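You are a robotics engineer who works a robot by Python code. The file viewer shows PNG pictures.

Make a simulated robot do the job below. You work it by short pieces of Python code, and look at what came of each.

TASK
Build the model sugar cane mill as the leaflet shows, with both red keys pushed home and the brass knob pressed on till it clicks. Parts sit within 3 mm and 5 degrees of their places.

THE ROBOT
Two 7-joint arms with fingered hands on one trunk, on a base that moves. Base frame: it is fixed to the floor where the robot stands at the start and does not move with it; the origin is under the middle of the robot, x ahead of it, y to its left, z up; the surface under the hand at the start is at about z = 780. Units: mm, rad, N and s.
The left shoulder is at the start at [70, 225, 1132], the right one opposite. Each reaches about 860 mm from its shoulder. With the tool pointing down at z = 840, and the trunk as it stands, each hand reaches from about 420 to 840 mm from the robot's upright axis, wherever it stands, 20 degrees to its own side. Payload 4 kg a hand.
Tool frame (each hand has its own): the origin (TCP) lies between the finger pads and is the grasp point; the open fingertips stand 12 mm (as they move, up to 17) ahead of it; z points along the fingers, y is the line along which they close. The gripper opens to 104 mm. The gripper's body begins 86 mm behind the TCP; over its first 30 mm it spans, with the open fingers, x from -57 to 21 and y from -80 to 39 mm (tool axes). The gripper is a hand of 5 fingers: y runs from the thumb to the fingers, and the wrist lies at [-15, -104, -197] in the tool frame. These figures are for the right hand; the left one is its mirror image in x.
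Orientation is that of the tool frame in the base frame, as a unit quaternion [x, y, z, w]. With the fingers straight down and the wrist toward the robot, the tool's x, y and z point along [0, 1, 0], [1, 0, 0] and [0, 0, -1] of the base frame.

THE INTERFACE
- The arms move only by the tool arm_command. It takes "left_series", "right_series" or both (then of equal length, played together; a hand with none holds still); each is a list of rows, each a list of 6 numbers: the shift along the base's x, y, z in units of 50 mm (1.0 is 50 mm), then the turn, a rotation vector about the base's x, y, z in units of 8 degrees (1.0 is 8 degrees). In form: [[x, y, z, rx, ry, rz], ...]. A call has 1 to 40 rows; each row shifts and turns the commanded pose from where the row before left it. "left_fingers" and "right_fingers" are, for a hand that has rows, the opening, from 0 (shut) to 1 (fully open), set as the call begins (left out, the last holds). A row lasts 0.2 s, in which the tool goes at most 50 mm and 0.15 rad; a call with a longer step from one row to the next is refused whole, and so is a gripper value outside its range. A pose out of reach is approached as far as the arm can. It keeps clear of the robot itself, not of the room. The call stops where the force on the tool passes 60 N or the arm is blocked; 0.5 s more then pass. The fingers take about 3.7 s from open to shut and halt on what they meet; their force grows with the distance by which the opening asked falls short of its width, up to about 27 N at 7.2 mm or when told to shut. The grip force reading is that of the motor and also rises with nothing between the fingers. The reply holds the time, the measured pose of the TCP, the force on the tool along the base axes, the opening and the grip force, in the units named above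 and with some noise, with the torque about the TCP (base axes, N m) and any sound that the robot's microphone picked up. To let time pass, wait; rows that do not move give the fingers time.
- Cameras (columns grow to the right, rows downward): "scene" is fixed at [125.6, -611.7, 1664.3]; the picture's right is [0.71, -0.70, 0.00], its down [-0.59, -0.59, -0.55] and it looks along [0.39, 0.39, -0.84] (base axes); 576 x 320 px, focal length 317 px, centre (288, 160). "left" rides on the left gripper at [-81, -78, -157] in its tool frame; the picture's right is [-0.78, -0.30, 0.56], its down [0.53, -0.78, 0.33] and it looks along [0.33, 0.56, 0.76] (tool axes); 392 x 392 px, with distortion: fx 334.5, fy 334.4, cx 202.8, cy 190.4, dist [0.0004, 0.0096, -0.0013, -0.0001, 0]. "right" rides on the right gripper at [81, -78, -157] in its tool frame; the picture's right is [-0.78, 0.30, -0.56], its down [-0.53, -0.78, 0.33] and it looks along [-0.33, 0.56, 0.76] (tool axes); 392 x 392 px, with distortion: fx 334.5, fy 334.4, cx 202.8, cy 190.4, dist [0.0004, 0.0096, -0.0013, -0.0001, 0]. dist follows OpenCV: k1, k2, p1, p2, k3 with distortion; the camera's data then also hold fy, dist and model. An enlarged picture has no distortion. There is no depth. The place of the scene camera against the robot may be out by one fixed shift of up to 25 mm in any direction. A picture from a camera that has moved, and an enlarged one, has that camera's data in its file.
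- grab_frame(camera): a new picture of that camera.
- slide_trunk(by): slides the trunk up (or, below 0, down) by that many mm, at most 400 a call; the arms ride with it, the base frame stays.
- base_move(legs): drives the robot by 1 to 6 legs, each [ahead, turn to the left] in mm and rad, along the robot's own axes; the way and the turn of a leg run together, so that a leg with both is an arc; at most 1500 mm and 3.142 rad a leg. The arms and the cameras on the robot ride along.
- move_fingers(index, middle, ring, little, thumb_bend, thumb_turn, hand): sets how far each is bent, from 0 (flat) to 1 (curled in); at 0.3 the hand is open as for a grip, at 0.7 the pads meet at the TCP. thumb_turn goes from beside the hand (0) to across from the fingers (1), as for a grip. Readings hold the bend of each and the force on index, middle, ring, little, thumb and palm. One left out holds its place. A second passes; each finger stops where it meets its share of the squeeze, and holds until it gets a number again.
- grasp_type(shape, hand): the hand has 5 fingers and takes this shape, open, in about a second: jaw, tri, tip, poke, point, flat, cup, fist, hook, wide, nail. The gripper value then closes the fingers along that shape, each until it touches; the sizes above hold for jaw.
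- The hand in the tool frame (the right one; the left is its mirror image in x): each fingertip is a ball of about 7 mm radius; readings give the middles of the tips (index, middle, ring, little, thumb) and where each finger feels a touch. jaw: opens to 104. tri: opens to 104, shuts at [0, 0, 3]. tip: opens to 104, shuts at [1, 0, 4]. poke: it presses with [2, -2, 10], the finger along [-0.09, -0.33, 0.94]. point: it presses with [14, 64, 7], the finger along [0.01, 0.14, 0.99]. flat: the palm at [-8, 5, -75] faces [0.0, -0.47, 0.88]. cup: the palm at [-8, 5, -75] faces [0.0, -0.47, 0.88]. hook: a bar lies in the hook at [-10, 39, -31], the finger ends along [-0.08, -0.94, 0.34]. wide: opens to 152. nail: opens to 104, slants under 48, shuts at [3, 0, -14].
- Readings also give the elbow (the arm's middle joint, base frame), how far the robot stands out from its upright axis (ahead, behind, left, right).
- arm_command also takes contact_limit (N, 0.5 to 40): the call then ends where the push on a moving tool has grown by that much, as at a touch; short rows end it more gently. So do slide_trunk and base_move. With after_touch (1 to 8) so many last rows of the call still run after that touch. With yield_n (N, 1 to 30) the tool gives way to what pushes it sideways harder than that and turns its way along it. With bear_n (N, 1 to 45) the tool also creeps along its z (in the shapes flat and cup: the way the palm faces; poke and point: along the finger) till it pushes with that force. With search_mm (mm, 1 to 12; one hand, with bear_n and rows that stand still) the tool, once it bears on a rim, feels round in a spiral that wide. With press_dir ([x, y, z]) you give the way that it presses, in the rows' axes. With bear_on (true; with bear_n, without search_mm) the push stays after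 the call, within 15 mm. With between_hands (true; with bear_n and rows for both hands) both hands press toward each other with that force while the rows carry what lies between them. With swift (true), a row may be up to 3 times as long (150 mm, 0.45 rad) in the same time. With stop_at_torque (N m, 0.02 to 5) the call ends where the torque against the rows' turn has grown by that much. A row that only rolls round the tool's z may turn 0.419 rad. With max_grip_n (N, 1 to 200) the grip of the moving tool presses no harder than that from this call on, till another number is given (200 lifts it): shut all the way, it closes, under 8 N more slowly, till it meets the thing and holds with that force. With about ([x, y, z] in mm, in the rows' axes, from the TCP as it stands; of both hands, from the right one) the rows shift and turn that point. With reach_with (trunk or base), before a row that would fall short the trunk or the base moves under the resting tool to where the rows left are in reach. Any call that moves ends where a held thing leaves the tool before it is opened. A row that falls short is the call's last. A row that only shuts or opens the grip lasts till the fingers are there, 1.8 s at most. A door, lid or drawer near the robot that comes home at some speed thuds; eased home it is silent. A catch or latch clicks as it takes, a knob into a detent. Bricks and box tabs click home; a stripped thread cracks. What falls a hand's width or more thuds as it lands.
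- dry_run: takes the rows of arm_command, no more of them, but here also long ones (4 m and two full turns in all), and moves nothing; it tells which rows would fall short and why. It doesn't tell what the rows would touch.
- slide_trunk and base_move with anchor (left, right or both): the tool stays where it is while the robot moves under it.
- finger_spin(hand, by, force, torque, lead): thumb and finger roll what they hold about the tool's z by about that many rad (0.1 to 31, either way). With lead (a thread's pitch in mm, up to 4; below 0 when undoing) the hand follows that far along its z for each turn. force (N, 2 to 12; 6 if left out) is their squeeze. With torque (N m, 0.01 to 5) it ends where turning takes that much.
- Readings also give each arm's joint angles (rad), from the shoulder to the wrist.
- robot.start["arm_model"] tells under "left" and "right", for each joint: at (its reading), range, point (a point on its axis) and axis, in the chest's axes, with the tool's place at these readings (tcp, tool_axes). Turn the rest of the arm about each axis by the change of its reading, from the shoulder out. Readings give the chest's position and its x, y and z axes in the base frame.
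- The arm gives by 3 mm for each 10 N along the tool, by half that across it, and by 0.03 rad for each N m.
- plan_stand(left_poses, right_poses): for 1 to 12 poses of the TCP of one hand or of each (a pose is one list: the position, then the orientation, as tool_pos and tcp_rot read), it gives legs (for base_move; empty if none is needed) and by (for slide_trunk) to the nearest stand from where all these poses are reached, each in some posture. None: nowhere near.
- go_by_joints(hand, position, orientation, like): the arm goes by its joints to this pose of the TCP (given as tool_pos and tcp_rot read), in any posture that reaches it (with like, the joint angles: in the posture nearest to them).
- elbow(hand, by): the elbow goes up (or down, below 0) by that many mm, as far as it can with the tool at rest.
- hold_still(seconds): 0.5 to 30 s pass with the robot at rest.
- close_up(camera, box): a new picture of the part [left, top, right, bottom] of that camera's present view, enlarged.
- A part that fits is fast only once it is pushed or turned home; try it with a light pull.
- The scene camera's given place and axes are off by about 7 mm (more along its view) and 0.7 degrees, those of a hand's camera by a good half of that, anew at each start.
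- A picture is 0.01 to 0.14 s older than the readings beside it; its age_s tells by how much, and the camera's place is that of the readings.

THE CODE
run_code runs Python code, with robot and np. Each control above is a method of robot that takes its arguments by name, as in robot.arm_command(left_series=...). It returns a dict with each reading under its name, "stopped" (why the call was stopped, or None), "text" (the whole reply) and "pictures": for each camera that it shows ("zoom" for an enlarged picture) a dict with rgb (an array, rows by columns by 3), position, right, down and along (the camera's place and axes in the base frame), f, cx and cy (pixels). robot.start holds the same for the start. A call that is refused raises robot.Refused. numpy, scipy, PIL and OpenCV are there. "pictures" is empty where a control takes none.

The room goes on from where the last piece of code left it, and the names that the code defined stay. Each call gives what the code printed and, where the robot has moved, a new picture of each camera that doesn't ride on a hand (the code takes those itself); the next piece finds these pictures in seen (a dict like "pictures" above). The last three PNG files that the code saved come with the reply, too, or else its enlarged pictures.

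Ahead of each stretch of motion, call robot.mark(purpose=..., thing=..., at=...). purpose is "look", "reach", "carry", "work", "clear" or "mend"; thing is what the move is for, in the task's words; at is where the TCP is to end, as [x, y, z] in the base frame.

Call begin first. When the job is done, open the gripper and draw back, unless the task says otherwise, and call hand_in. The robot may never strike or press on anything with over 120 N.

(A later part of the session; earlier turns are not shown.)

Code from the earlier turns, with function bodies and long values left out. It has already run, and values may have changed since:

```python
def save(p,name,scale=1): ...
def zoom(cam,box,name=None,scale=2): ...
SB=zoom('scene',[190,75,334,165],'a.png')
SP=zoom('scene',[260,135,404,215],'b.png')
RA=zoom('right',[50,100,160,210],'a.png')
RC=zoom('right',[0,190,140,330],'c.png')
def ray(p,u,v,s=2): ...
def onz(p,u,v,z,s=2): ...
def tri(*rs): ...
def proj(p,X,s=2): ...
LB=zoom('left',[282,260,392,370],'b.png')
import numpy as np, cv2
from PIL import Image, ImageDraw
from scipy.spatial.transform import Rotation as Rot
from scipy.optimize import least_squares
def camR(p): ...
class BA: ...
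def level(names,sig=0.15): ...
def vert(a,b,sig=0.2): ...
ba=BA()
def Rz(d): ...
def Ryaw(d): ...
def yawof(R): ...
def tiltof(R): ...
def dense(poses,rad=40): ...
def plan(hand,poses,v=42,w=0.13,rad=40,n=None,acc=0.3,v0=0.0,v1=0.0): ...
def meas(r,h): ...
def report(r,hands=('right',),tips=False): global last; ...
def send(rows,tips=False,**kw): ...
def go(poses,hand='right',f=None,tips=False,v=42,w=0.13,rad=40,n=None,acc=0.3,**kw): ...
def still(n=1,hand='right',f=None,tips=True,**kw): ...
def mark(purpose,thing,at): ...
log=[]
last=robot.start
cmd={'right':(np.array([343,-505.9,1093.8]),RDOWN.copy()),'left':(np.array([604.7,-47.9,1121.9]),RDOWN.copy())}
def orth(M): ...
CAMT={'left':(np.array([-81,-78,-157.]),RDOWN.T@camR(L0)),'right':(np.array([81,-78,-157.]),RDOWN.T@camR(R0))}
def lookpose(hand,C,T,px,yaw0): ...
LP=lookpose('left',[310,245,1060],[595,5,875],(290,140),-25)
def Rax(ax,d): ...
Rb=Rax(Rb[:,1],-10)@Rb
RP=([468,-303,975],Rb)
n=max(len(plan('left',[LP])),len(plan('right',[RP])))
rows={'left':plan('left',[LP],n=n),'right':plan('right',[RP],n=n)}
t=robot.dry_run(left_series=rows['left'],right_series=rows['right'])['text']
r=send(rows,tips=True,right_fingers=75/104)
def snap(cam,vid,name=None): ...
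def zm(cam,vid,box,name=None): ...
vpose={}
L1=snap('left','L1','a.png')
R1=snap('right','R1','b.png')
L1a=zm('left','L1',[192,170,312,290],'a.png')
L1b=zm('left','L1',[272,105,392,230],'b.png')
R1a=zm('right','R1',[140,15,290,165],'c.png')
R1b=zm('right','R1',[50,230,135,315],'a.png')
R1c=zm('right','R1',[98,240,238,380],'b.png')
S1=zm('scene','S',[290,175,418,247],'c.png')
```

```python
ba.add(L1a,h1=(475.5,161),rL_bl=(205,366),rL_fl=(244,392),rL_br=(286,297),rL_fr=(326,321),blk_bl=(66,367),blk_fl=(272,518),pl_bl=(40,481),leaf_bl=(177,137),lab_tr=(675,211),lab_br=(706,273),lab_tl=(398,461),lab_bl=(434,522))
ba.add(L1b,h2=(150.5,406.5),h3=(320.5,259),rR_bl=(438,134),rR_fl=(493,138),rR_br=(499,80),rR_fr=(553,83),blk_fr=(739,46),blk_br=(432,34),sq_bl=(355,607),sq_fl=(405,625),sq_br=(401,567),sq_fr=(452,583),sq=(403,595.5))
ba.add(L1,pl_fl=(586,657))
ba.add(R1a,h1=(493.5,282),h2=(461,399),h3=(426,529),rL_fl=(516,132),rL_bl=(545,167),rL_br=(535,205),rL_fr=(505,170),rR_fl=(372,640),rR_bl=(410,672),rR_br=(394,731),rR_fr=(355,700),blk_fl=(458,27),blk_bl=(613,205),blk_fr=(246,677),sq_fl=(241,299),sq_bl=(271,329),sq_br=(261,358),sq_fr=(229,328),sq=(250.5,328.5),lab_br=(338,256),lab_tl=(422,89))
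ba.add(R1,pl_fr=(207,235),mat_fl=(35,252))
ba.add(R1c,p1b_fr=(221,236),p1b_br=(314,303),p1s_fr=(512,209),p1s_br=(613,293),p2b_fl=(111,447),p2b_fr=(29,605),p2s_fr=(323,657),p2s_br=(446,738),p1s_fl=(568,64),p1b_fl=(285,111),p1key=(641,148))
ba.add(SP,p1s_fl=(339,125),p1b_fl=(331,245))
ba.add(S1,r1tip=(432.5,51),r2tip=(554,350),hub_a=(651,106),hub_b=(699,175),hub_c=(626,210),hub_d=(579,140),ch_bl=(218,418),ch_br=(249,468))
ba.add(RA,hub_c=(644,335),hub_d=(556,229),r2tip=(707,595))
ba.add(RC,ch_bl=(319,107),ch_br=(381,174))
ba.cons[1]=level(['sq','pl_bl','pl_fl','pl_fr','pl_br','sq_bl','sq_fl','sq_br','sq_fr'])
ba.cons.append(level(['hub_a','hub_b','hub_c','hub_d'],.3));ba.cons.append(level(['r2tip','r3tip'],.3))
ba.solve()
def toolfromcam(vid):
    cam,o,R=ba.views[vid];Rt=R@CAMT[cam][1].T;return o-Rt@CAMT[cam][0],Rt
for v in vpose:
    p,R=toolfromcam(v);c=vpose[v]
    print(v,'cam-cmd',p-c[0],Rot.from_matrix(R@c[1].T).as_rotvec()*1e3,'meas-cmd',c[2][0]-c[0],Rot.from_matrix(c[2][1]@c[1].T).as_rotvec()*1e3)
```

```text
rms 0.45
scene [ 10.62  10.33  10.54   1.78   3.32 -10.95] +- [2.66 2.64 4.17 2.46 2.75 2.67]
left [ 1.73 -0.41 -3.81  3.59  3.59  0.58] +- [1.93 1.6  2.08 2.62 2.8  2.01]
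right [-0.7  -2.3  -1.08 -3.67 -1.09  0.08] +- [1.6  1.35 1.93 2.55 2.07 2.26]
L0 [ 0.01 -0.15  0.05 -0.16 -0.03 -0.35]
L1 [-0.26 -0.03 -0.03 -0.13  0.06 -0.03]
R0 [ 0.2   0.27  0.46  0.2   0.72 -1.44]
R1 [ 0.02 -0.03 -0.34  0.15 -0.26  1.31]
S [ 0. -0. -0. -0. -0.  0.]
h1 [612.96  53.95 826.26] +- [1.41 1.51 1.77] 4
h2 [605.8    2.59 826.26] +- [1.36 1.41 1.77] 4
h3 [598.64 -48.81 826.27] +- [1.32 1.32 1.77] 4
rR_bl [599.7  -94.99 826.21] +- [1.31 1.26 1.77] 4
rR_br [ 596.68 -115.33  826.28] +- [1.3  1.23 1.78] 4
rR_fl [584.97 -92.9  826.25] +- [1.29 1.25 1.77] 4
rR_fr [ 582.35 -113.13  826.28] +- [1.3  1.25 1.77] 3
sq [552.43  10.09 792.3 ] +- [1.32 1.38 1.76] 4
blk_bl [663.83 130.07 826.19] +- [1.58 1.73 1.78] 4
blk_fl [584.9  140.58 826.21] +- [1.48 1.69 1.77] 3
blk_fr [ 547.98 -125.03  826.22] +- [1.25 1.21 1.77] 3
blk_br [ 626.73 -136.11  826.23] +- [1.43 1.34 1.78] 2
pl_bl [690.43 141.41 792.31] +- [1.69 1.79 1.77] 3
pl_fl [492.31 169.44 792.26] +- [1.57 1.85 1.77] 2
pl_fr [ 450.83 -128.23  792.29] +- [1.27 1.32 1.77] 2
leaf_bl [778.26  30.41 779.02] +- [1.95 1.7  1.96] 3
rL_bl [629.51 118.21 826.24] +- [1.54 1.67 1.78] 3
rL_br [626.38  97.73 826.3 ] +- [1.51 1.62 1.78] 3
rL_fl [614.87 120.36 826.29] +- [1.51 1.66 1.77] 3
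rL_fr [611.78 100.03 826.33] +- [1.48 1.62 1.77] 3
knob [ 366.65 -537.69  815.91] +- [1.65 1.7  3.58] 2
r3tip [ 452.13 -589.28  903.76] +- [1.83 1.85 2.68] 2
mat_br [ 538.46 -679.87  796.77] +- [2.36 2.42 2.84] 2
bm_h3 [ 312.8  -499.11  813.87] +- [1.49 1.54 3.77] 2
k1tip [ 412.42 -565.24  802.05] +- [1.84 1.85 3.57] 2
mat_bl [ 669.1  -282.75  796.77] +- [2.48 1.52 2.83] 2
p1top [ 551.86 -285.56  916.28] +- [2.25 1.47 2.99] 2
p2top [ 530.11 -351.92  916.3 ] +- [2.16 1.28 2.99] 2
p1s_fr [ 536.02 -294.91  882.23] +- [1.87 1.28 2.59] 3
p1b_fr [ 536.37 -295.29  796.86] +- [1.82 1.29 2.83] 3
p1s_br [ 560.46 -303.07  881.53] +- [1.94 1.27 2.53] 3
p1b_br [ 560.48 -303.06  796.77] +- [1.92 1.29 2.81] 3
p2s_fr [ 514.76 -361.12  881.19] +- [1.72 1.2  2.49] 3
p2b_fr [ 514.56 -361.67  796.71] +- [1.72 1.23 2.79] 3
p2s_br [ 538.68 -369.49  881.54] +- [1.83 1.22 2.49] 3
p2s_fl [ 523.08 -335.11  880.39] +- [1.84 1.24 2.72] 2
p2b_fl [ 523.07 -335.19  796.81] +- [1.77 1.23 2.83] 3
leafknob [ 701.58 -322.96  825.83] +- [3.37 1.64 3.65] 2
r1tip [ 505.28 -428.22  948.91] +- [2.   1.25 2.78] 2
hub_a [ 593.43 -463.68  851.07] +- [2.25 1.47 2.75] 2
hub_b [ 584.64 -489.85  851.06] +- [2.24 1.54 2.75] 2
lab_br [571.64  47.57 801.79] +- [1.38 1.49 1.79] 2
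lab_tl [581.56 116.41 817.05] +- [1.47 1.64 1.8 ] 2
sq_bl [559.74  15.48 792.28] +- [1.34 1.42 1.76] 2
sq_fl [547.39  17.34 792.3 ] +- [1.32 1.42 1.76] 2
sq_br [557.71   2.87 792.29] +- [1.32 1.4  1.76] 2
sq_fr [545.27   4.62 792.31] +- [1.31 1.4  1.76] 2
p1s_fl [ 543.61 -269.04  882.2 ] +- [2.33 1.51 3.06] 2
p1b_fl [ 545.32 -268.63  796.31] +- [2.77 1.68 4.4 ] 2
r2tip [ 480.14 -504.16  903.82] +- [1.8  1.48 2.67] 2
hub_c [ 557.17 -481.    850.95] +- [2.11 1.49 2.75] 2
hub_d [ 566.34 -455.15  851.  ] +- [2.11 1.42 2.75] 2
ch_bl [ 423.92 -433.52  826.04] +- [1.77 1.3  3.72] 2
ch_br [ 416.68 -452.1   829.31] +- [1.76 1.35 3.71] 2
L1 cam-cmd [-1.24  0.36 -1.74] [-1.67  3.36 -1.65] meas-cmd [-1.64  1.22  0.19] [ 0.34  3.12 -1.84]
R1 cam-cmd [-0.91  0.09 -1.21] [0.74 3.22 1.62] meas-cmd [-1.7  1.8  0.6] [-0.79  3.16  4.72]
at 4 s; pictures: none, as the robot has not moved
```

```python
from scipy.ndimage import map_coordinates, gaussian_filter
F=ba.fix
def circfit(obs,z0,fixz=False):
    P=np.array([onz(F(p),u,v,z0) for p,pts in obs for u,v in pts]);c=P.mean(0)
    def res(x):
        z=z0 if fixz else x[2]
        return np.r_[[np.linalg.norm(onz(F(p),u,v,z)[:2]-x[:2])-x[3] for p,pts in obs for u,v in pts],(x[2]-z0)*1e-3]
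    s=least_squares(res,[c[0],c[1],z0,np.linalg.norm(P-c,axis=1).mean()]);return s.x,np.abs(s.fun).max().round(2)
print('rim',circfit([(R1b,[(410,133),(649,385),(380,685),(141,430),(222,620),(578,199),(220,222),(569,600)]),(SP,[(266,312),(335,372),(266,434),(197,373)])],822))
print('recess',circfit([(L1b,[(640,580),(746,644),(580,753),(477,690)]),(R1a,[(100,141),(191,250),(157,291),(64,181)]),(SB,[(387,309),(431,343),(388,377),(343,345)])],792))
print('recess bottom',circfit([(L1b,[(660,628),(560,654),(498,722),(742,655)]),(R1a,[(80,165),(130,199),(158,270)])],783))
print('h2',circfit([(LB,[(103,352),(134,385),(107,415),(76,382)]),(L1b,[(158,390),(176,400),(142,423),(125,413)])],826))
for z in (796,790,786):print('bowl bottom',z,circfit([(R1b,[(88,440),(115,334),(175,258),(115,535),(180,598)])],z,True))
def circ(c,r,n=48):
    t=np.linspace(0,2*np.pi,n+1);return np.array(c,float)+np.stack([r*np.cos(t),r*np.sin(t),0*t],1)
def overlay(p,lines,name,pts=(),q=None):
    q=q or F(p);im=Image.fromarray(p['rgb']).resize((p['rgb'].shape[1]*2,p['rgb'].shape[0]*2),Image.LANCZOS);d=ImageDraw.Draw(im)
    cols=['cyan','yellow','lime','magenta','white']
    for i,l in enumerate(lines):d.line([tuple(x) for x in proj(q,l)],fill=cols[i%5],width=1)
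    for X in pts:
        u,v=proj(q,X);d.line([(u-6,v),(u+6,v)],fill='red');d.line([(u,v-6),(u,v+6)],fill='red')
    im.save(name)
def toolpose(vid):
    p,R=toolfromcam(vid);d=ba.dv[vid];o=ba.views[vid][1];dR=Rot.from_rotvec(d[3:]*1e-3).as_matrix()
    return o+d[:3]+dR@(p-o),dR@R
def balls(p,vid,tips,r=7):
    tp,R=toolpose(vid);q=F(p);out=[]
    for t in tips:
        c=tp+R@np.array(t);d=c-q['position'];d/=np.linalg.norm(d);a=np.cross(d,[0,0,1.]);a/=np.linalg.norm(a);b=np.cross(d,a)
        out.append(np.array([c+r*(a*np.cos(x)+b*np.sin(x)) for x in np.linspace(0,6.284,40)]))
    return out
R1d=zm('right','R1',[185,150,255,220]);overlay(R1d,balls(R1d,'R1',last['right_fingertips'][:2]),'a.png')
R1e=zm('right','R1',[140,295,210,365]);overlay(R1e,balls(R1e,'R1',last['right_fingertips'][4:]),'b.png')
S2=zm('scene','S',[250,110,360,172],'c.png')
```

```text
rim (array([ 474.45, -302.39,  824.  ,   26.03]), np.float64(0.48))
recess (array([507.08,  16.49, 792.45,  21.61]), np.float64(0.44))
recess bottom (array([506.55,  15.7 , 779.59,  21.75]), np.float64(1.64))
h2 (array([605.8 ,   2.58, 826.41,   5.45]), np.float64(0.12))
bowl bottom 796 (array([ 474.5 , -302.19,  796.  ,   20.27]), np.float64(0.19))
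bowl bottom 790 (array([ 476.97, -301.27,  790.  ,   20.65]), np.float64(0.19))
bowl bottom 786 (array([ 478.62, -300.65,  786.  ,   20.9 ]), np.float64(0.2))
at 4 s; pictures: a.png, b.png, c.png
```

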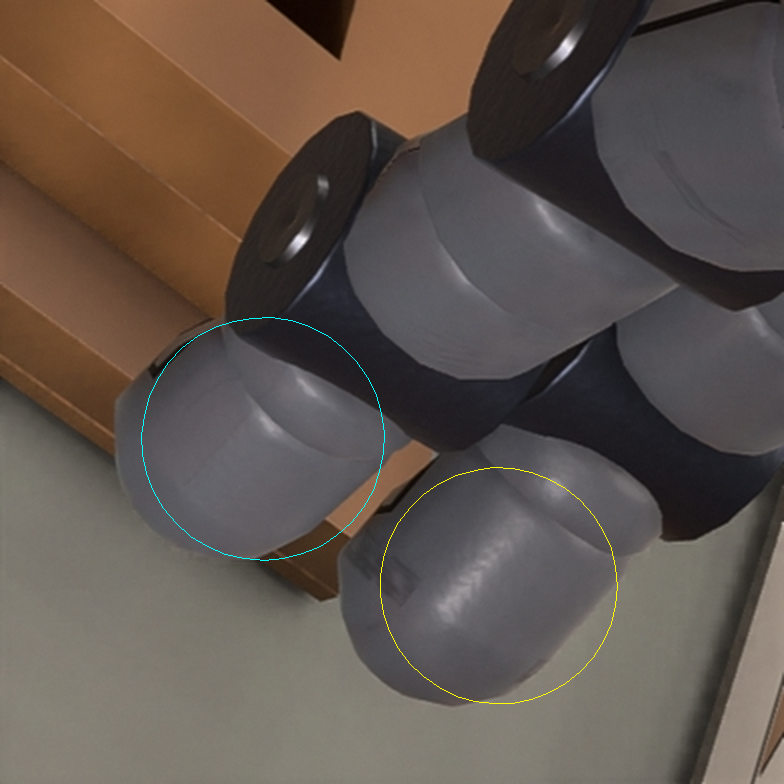

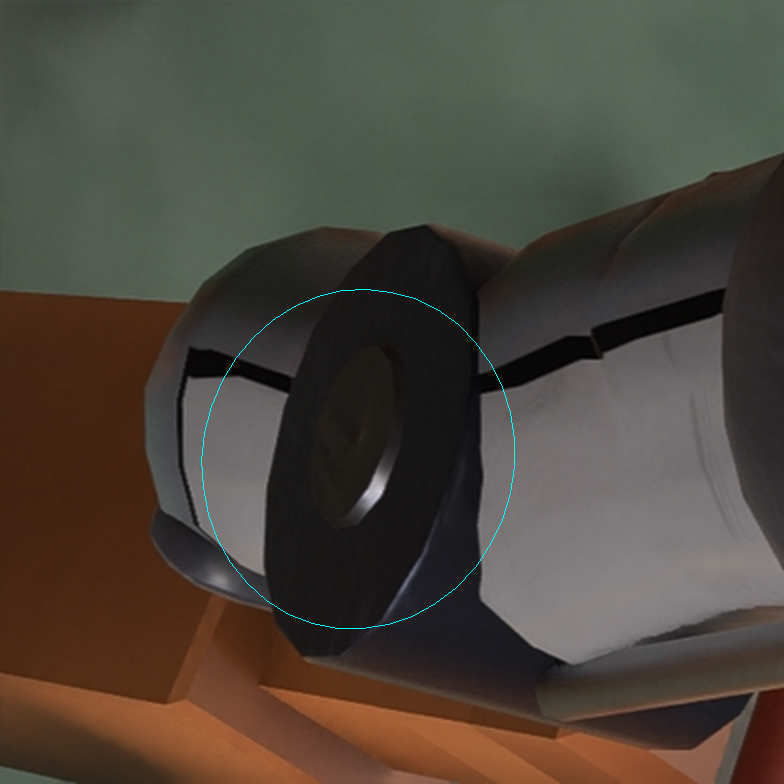

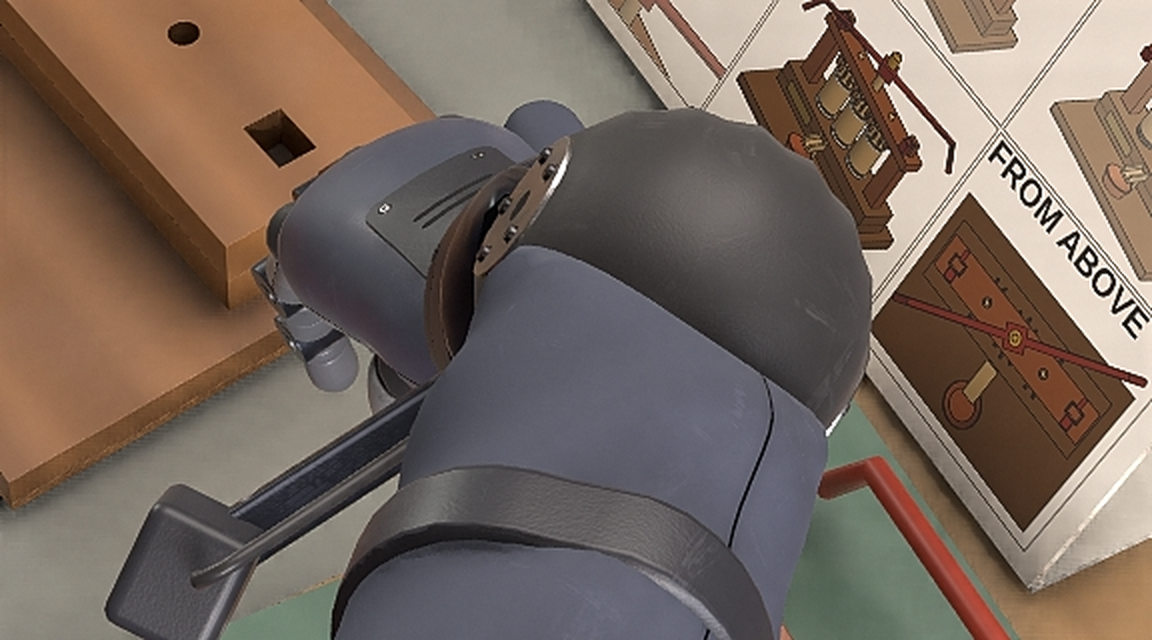

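```python
bias=np.array([-1,0.7,-0.3])
G=np.array([474.5,-302.5,824.0])
r=go([(G-bias,Rb)],f=68,v=32,tips=True)
R2=snap('right','R2');R2a=zm('right','R2',[140,170,320,350])
overlay(R2a,[circ([474.45,-302.39,824],26.03)]+balls(R2a,'R2',[last['right_fingertips'][i] for i in (0,1,4)]),'a.png')
save(R2,'b.png',2)
def devs(v):
    p,R=toolfromcam(v);c=vpose[v]
    print(v,'cam-cmd',p-c[0],Rot.from_matrix(R@c[1].T).as_rotvec()*1e3,'meas-cmd',c[2][0]-c[0],Rot.from_matrix(c[2][1]@c[1].T).as_rotvec()*1e3)
devs('R2')
```

```text
t 6.2 stopped None ["right joints allow a turn about the tool's z of: [1.047, -1.92]"]
  right pos [ 474.5 -303.8  824.6] dev [-1.  -0.6  0.3] yaw 76.1 tilt [ 9.38 -2.3 ] F [0.0, 0.0, -0.4] T [-0.02, 0.01, 0.01] w 67.5 g 0.0 ff [0.0, 0.1, 0.0, 0.1, 0.0, 0.0]
    right joints allow a turn about the tool's z of [1.047, -1.92]
   tips [[8.3, 40.9, 4.1], [-9.0, 40.5, 3.2], [-25.8, -7.8, -55.0], [-36.3, -8.9, -62.0], [-0.3, -42.2, 3.4]] bend [0.44, 0.44, 0.95, 0.96, 0.44, 0.99] q [-1.044, 1.976, 0.543, 1.855, 2.327, -0.517, -1.349] elbow [197.1, -526.5, 1188.2] chest [0.5, -0.1, 1131.9]
R2 cam-cmd [-1.69 -0.1  -1.96] [0.11 4.24 2.41] meas-cmd [-1.  -0.6  0.3] [1.77 4.85 0.91]
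at 6 s; pictures: scene, a.png, b.png
```

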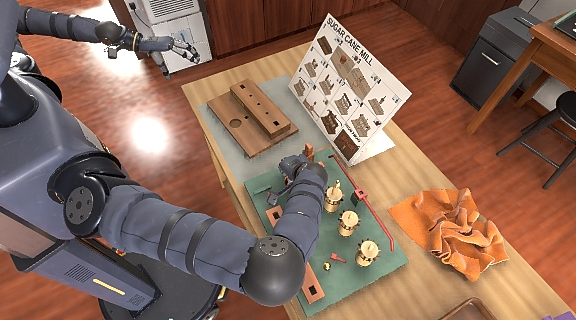

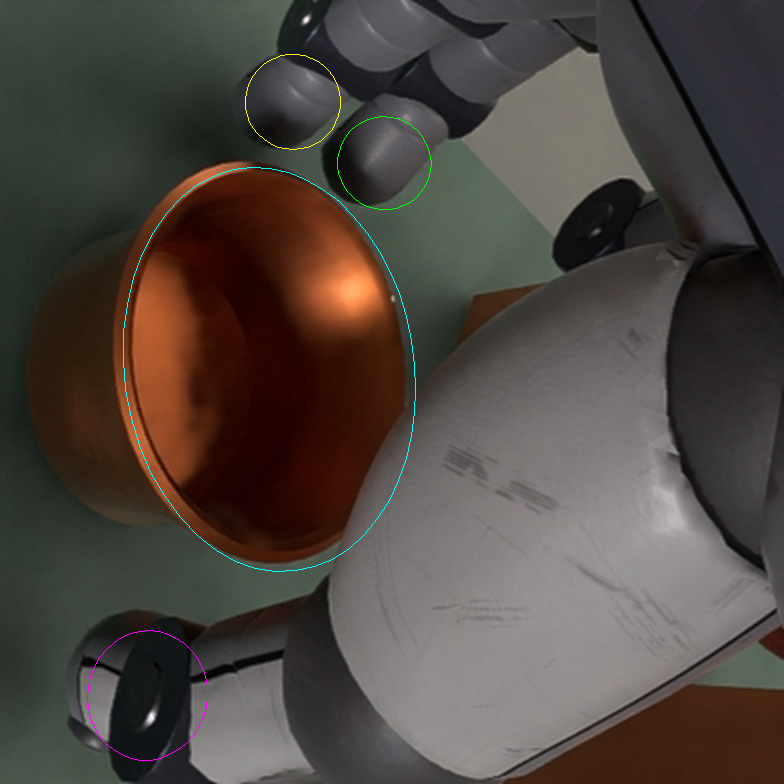

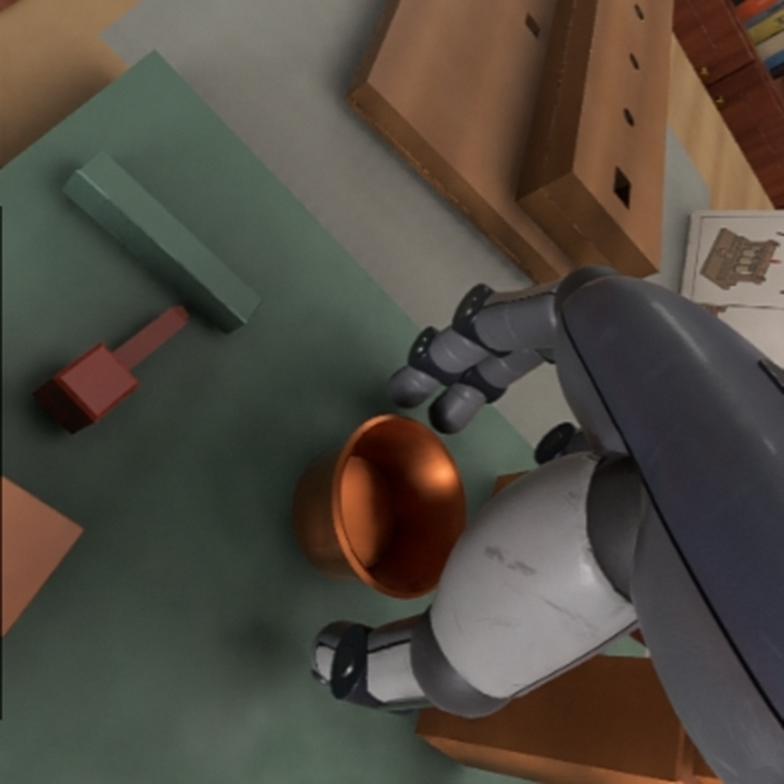

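```python
R2b=zm('right','R2',[10,135,110,235],'a.png')
R2c=zm('right','R2',[165,0,345,180],'b.png')
r=still(1,f=0,max_grip_n=8)
R3=snap('right','R3');R3a=zm('right','R3',[135,175,265,305],'c.png');devs('R3')
```

```text
t 8.1 stopped None ["right joints allow a turn about the tool's z of: [1.047, -1.92]"]
  right pos [ 474.6 -303.7  824.6] dev [-0.9 -0.5  0.3] yaw 76.1 tilt [ 9.38 -2.3 ] F [-0.8, 0.8, 1.1] T [0.0, 0.0, 0.0] w 40.0 g 7.9 ff [3.8, 3.3, 0.0, 0.1, 6.8, 0.1]
    right_mean force [-0.18, -0.02, -0.12]
    right_touch [[8.0, 21.4, 1.7], [-8.4, 20.0, 1.0], None, None, [1.1, -24.3, -1.0]]
    right joints allow a turn about the tool's z of [1.047, -1.92]
   tips [[8.9, 26.2, 3.8], [-9.7, 25.0, 2.8], [-24.7, -7.1, -60.2], [-36.1, -7.6, -66.2], [-0.2, -28.3, 3.0]] bend [0.56, 0.56, 0.98, 0.99, 0.53, 1.0] q [-1.044, 1.976, 0.543, 1.855, 2.327, -0.517, -1.349] elbow [197.1, -526.5, 1188.2] chest [0.6, -0.0, 1131.9]
R3 cam-cmd [-1.63 -0.08 -1.9 ] [0.37 3.84 2.3 ] meas-cmd [-0.9 -0.5  0.3] [1.77 4.85 0.91]
at 8 s; pictures: scene, a.png, b.png, c.png
```

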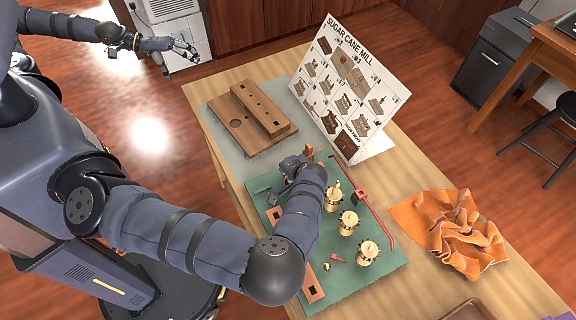

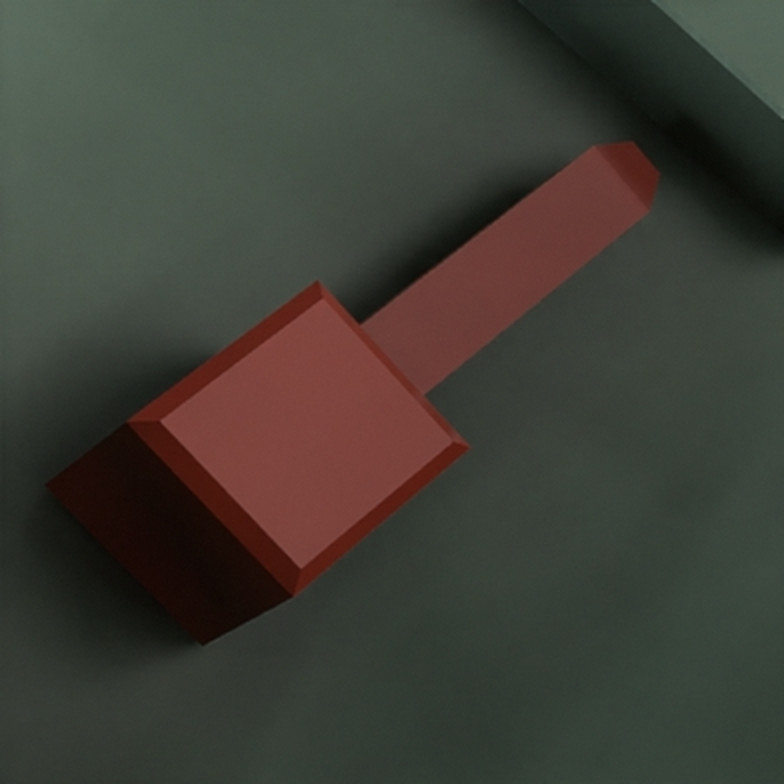

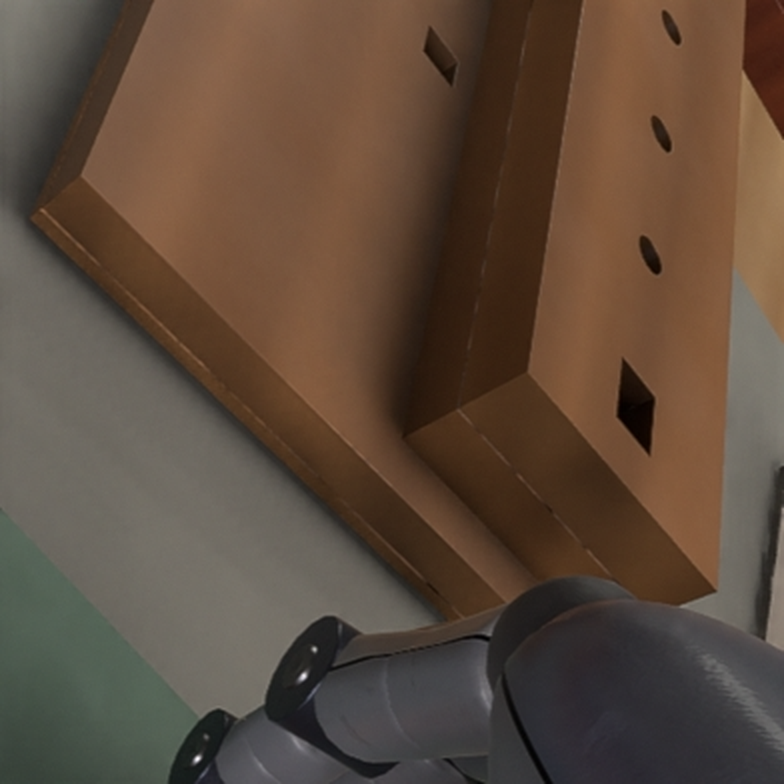

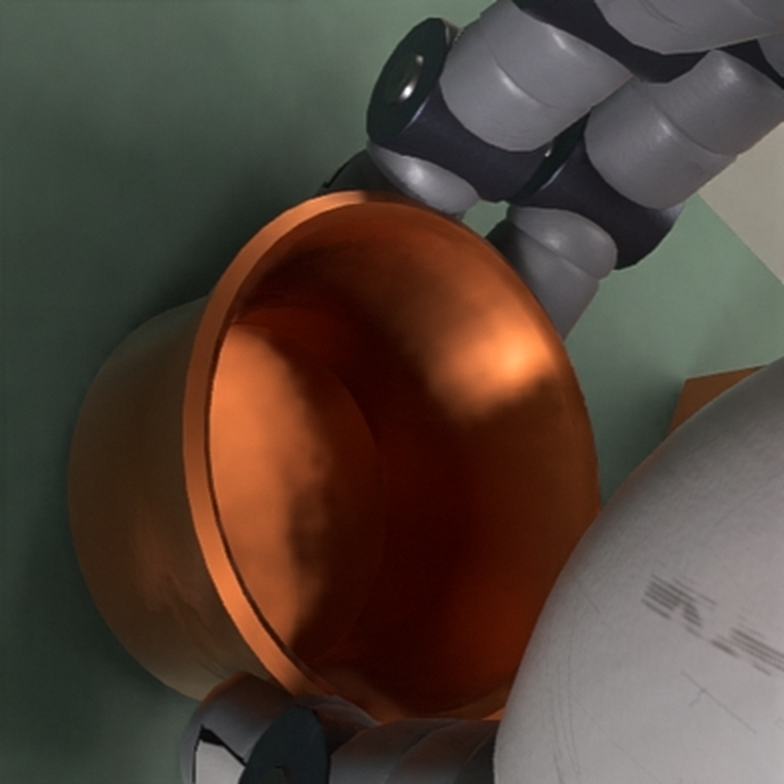

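```python
ba.add(R2c,h1=(671,27),h2=(661,134),h3=(650.5,255),sq=(440.5,56.5),pl_fr=(81,177),blk_fr=(528,373),blk_br=(718,592),rR_fl=(623,356),rR_bl=(655,396),rR_br=(651,457),rR_fr=(616,416))
ba.add(R2,mat_fl=(156,50),p2b_fr=(415,734))
ba.solve(verbose=['h2','mat','sq','p2b'])
mark('carry','bowl',[507.1,16.5,808])
r=go([(cmd['right'][0]+[0,0,42],Rb),([508.3,16.5,866],Rb),([508.3,16.5,829],Rb)],rad=30)
R4=snap('right','R4');R4a=zm('right','R4',[105,175,255,325],'a.png');devs('R4')
L4=snap('left','L4','c.png');L4a=zm('left','L4',[302,145,392,235],'b.png');devs('L4')
```

```text
rms 0.45
scene [ 10.7   10.79  10.1    1.94   3.06 -10.42] +- [2.61 2.49 3.68 2.3  2.7  2.63]
left [ 1.6  -0.18 -4.23  3.8   3.79  0.6 ] +- [1.89 1.57 2.05 2.55 2.77 1.98]
right [-0.46 -1.81 -1.79 -3.79 -0.69  0.36] +- [1.48 1.21 1.78 2.39 1.89 2.11]
L0 [ 0.07 -0.15  0.03 -0.16 -0.11 -0.33]
L1 [-0.32  0.05 -0.04 -0.09  0.11 -0.08]
R0 [ 0.22  0.27  0.33  0.26  0.83 -1.4 ]
R1 [-0.4   0.33 -0.51 -0.18  0.29  1.57]
R2 [ 0.41 -0.45  0.33  0.45 -0.67 -0.23]
S [ 0. -0. -0. -0. -0.  0.]
h2 [605.65   2.67 826.08] +- [1.28 1.36 1.75] 5
sq [552.24  10.18 792.09] +- [1.24 1.33 1.74] 5
mat_br [ 537.52 -680.05  797.54] +- [1.99 2.   2.18] 2
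mat_bl [ 668.21 -283.28  797.54] +- [1.88 1.36 2.17] 2
p2b_fr [ 513.8  -362.07  797.39] +- [1.38 1.1  2.13] 4
p2b_fl [ 522.3  -335.61  797.5 ] +- [1.41 1.1  2.23] 3
sq_bl [559.54  15.61 792.09] +- [1.26 1.37 1.74] 2
sq_fl [547.16  17.48 792.11] +- [1.24 1.37 1.74] 2
sq_br [557.5    2.98 792.1 ] +- [1.25 1.35 1.74] 2
sq_fr [545.04   4.74 792.12] +- [1.23 1.35 1.74] 2
mat_fl [ 375.14 -187.66  797.54] +- [1.13 1.59 2.18] 2
t 10.5 stopped None ['right hand out of reach, approached as far as the arm can: row 9 (row 9: joint 1, 2 at its end (1 is at the shoulder); short by 18.0 mm and 0.0 rad)', "right joints allow a turn about the tool's z of: [0.0, 0.0]"]
  right pos [498.1 -62.9 869.8] dev [-10.2 -79.4  40.8] yaw 76.1 tilt [ 9.38 -2.3 ] F [0.3, -0.6, -0.9] T [0.0, -0.01, 0.04] w 39.3 g 7.7 ff [3.7, 3.4, 0.1, 0.0, 7.0, 0.0]
    right_touch [[7.9, 21.0, 2.0], [-7.7, 20.1, 2.2], None, None, [0.0, -24.6, -1.0]]
    right hand out of reach, approached as far as the arm can row 9 (row 9: joint 1, 2 at its end (1 is at the shoulder); short by 18.0 mm and 0.0 rad)
    right joints allow a turn about the tool's z of [0.0, 0.0]
R4 cam-cmd [-12.13 -80.25  39.58] [-1.08  2.57  1.72] meas-cmd [-10.2 -79.4  40.8] [1.77 4.85 0.91]
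L4 cam-cmd [-0.89  0.68 -1.71] [-1.49  3.78 -1.65] meas-cmd [-1.24  1.62  0.09] [ 0.34  3.12 -1.84]
at 11 s; pictures: scene, a.png, c.png, b.png
```

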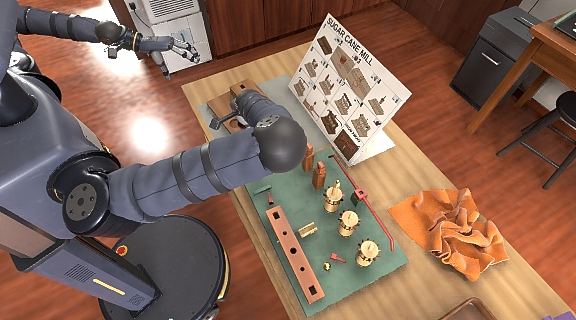

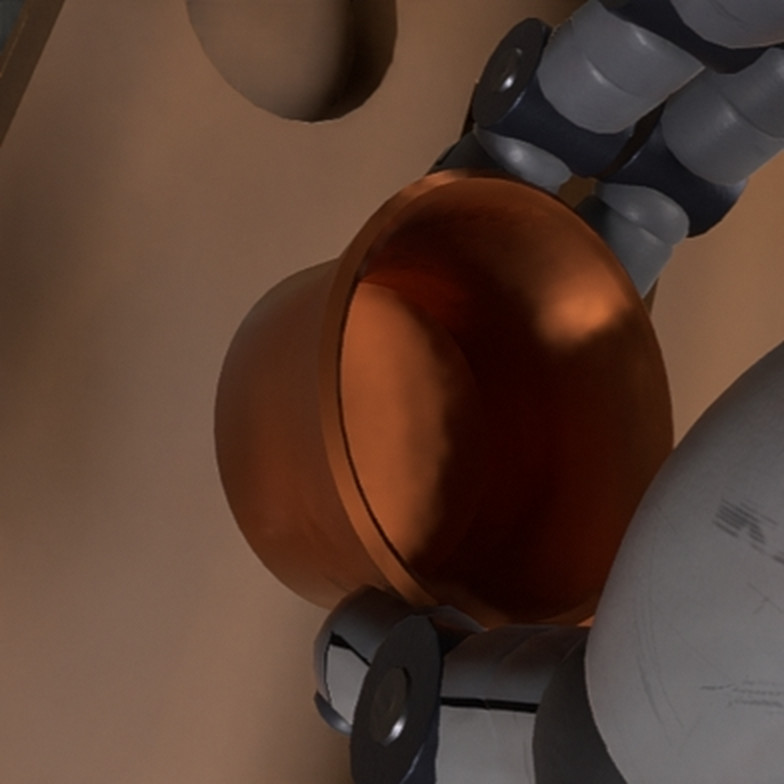

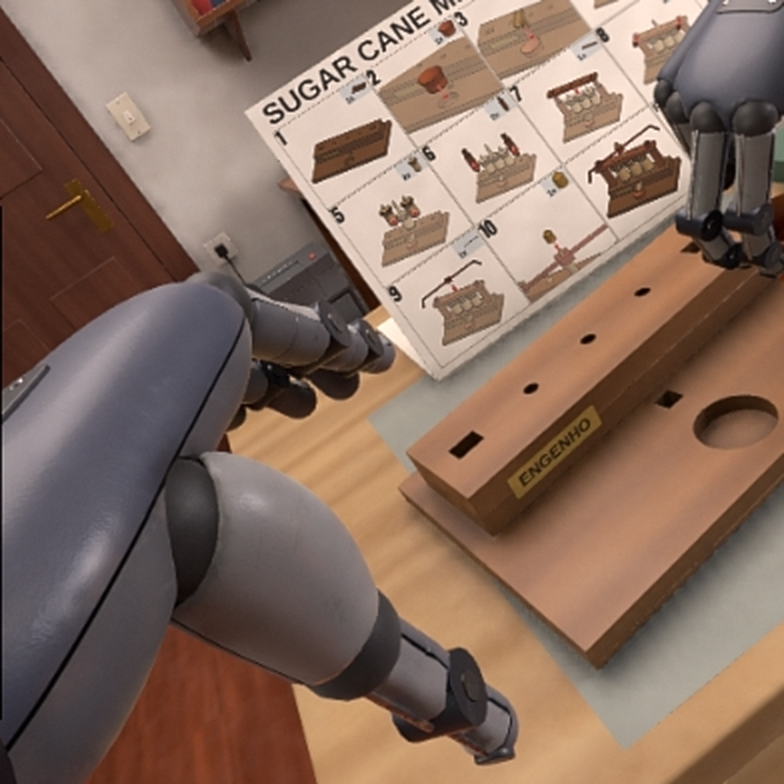

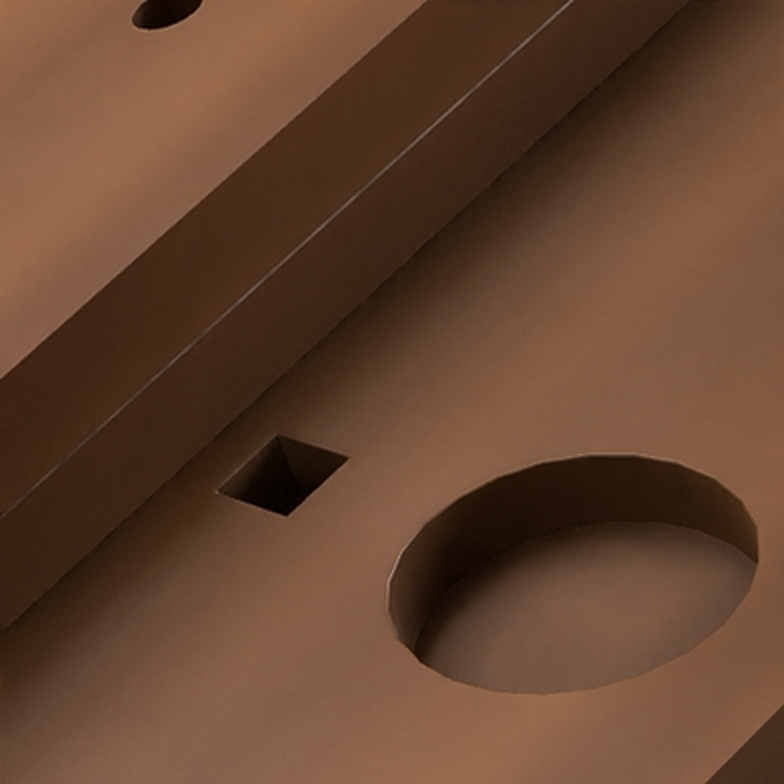

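```python
print(last['text'])
AM=robot.start['arm_model']
def fk(q,h='right',full=False):
    m=AM[h];R=np.eye(3);t=np.zeros(3);pts=[]
    for i in range(7):
        a=np.array(m['axis'][i]);a=a/np.linalg.norm(a);p=np.array(m['point'][i]);Ri=Rot.from_rotvec(a*(q[i]-m['at'][i])).as_matrix()
        pts.append(R@p+t);t=t+R@(p-Ri@p);R=R@Ri
    ch=np.array(last['chest position']);CA=np.array(last['chest axes']).T
    P=ch+CA@(R@np.array(m['tcp'])+t);RR=orth(CA@R@np.array(m['tool_axes']).T)
    return (P,RR,[ch+CA@p for p in pts]) if full else (P,RR)
for c,r in log:
    P,R=fk(r['right_joint angles']);pm,Rm=meas(r,'right');print(P-pm,P-c['right'][0],Rot.from_matrix(R@Rm.T).as_rotvec()*1e3)
S3=zm('scene','S',[245,180,341,234],'a.png')
S4=zm('scene','S',[270,218,366,272],'b.png')
S5=zm('scene','S',[280,250,376,304],'c.png')
S6=zm('scene','S',[270,140,366,194]);S7=zm('scene','S',[300,178,396,232]);S8=zm('scene','S',[310,215,406,269]);S9=zm('scene','S',[240,140,420,320])
```

```text
clock: 10.5
left_tool_pos: [460.7, 206.1, 948.0]
left_tcp_rot: [0.86, 0.438, 0.032, 0.259]
left_contact_force: [0.5, -0.7, 0.8]
left_torque: [0.02, 0.04, -0.03]
left_grip_width: 104.0
left_grasp_force: 0.0
left_shape: jaw
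left_bend: [0.3, 0.3, 0.3, 0.3, 0.3, 0.97]
left_finger forces: [0.1, 0.0, 0.1, 0.0, 0.1, 0.0]
left_fingertips: [[-6.0, 58.2, 3.2], [10.6, 59.2, 4.6], [28.1, 60.2, 0.2], [42.7, 56.5, -18.5], [-0.4, -58.7, 1.9]]
left_joint angles: [1.391, 1.508, -1.635, 2.286, -1.913, 0.244, -2.766]
left_elbow: [111.5, 554.6, 1123.5]
right_tool_pos: [498.1, -62.9, 869.8]
right_tcp_rot: [0.121, 0.989, -0.01, 0.084]
right_contact_force: [0.3, -0.6, -0.9]
right_torque: [0.0, -0.01, 0.04]
right_grip_width: 39.3
right_grasp_force: 7.7
right_shape: tri
right_bend: [0.56, 0.56, 1.0, 1.0, 0.53, 1.0]
right_finger forces: [3.7, 3.4, 0.1, 0.0, 7.0, 0.0]
right_fingertips: [[9.0, 24.7, 3.3], [-9.6, 25.0, 4.5], [-25.2, -4.3, -65.6], [-36.2, -6.2, -70.3], [0.5, -27.5, 1.7]]
right_touch: [[7.9, 21.0, 2.0], [-7.7, 20.1, 2.2], -, -, [0.0, -24.6, -1.0]]
right_joint angles: [-1.161, 2.56, 0.827, 1.939, 1.611, -0.33, -0.096]
right_elbow: [335.5, -393.5, 1233.9]
right hand out of reach, approached as far as the arm can: row 9 (row 9: joint 1, 2 at its end (1 is at the shoulder); short by 18.0 mm and 0.0 rad)
right joints allow a turn about the tool's z of: [0.0, 0.0]
trunk travel left (down, up): [-627.0, 313.0]
robot x, y, heading: [0.3, -2.3, 0.0]
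stands out: [549.0, 270.0, 621.0, 471.0]
chest position: [-0.2, 1.2, 1131.8]
chest axes: [[1.0, 0.0, 0.0], [0.0, 1.0, -0.0002], [0.0, 0.0002, 1.0]]
[-0.77  2.81  0.74] [-0.87  1.91  0.34] [-0.99 -0.01 -1.81]
[-0.08  0.66 -0.1 ] [-1.78  2.46  0.5 ] [ 0.62  0.26 -1.53]
[-0.29  1.98  0.61] [-1.29  1.38  0.91] [-0.46 -2.33  1.37]
[-0.39  1.88  0.61] [-1.29  1.38  0.91] [-0.46 -2.33  1.37]
[-0.73  0.21 -1.46] [-10.93 -79.19  39.34] [-2.19 -0.77 -0.79]
at 11 s; pictures: a.png, b.png, c.png
```

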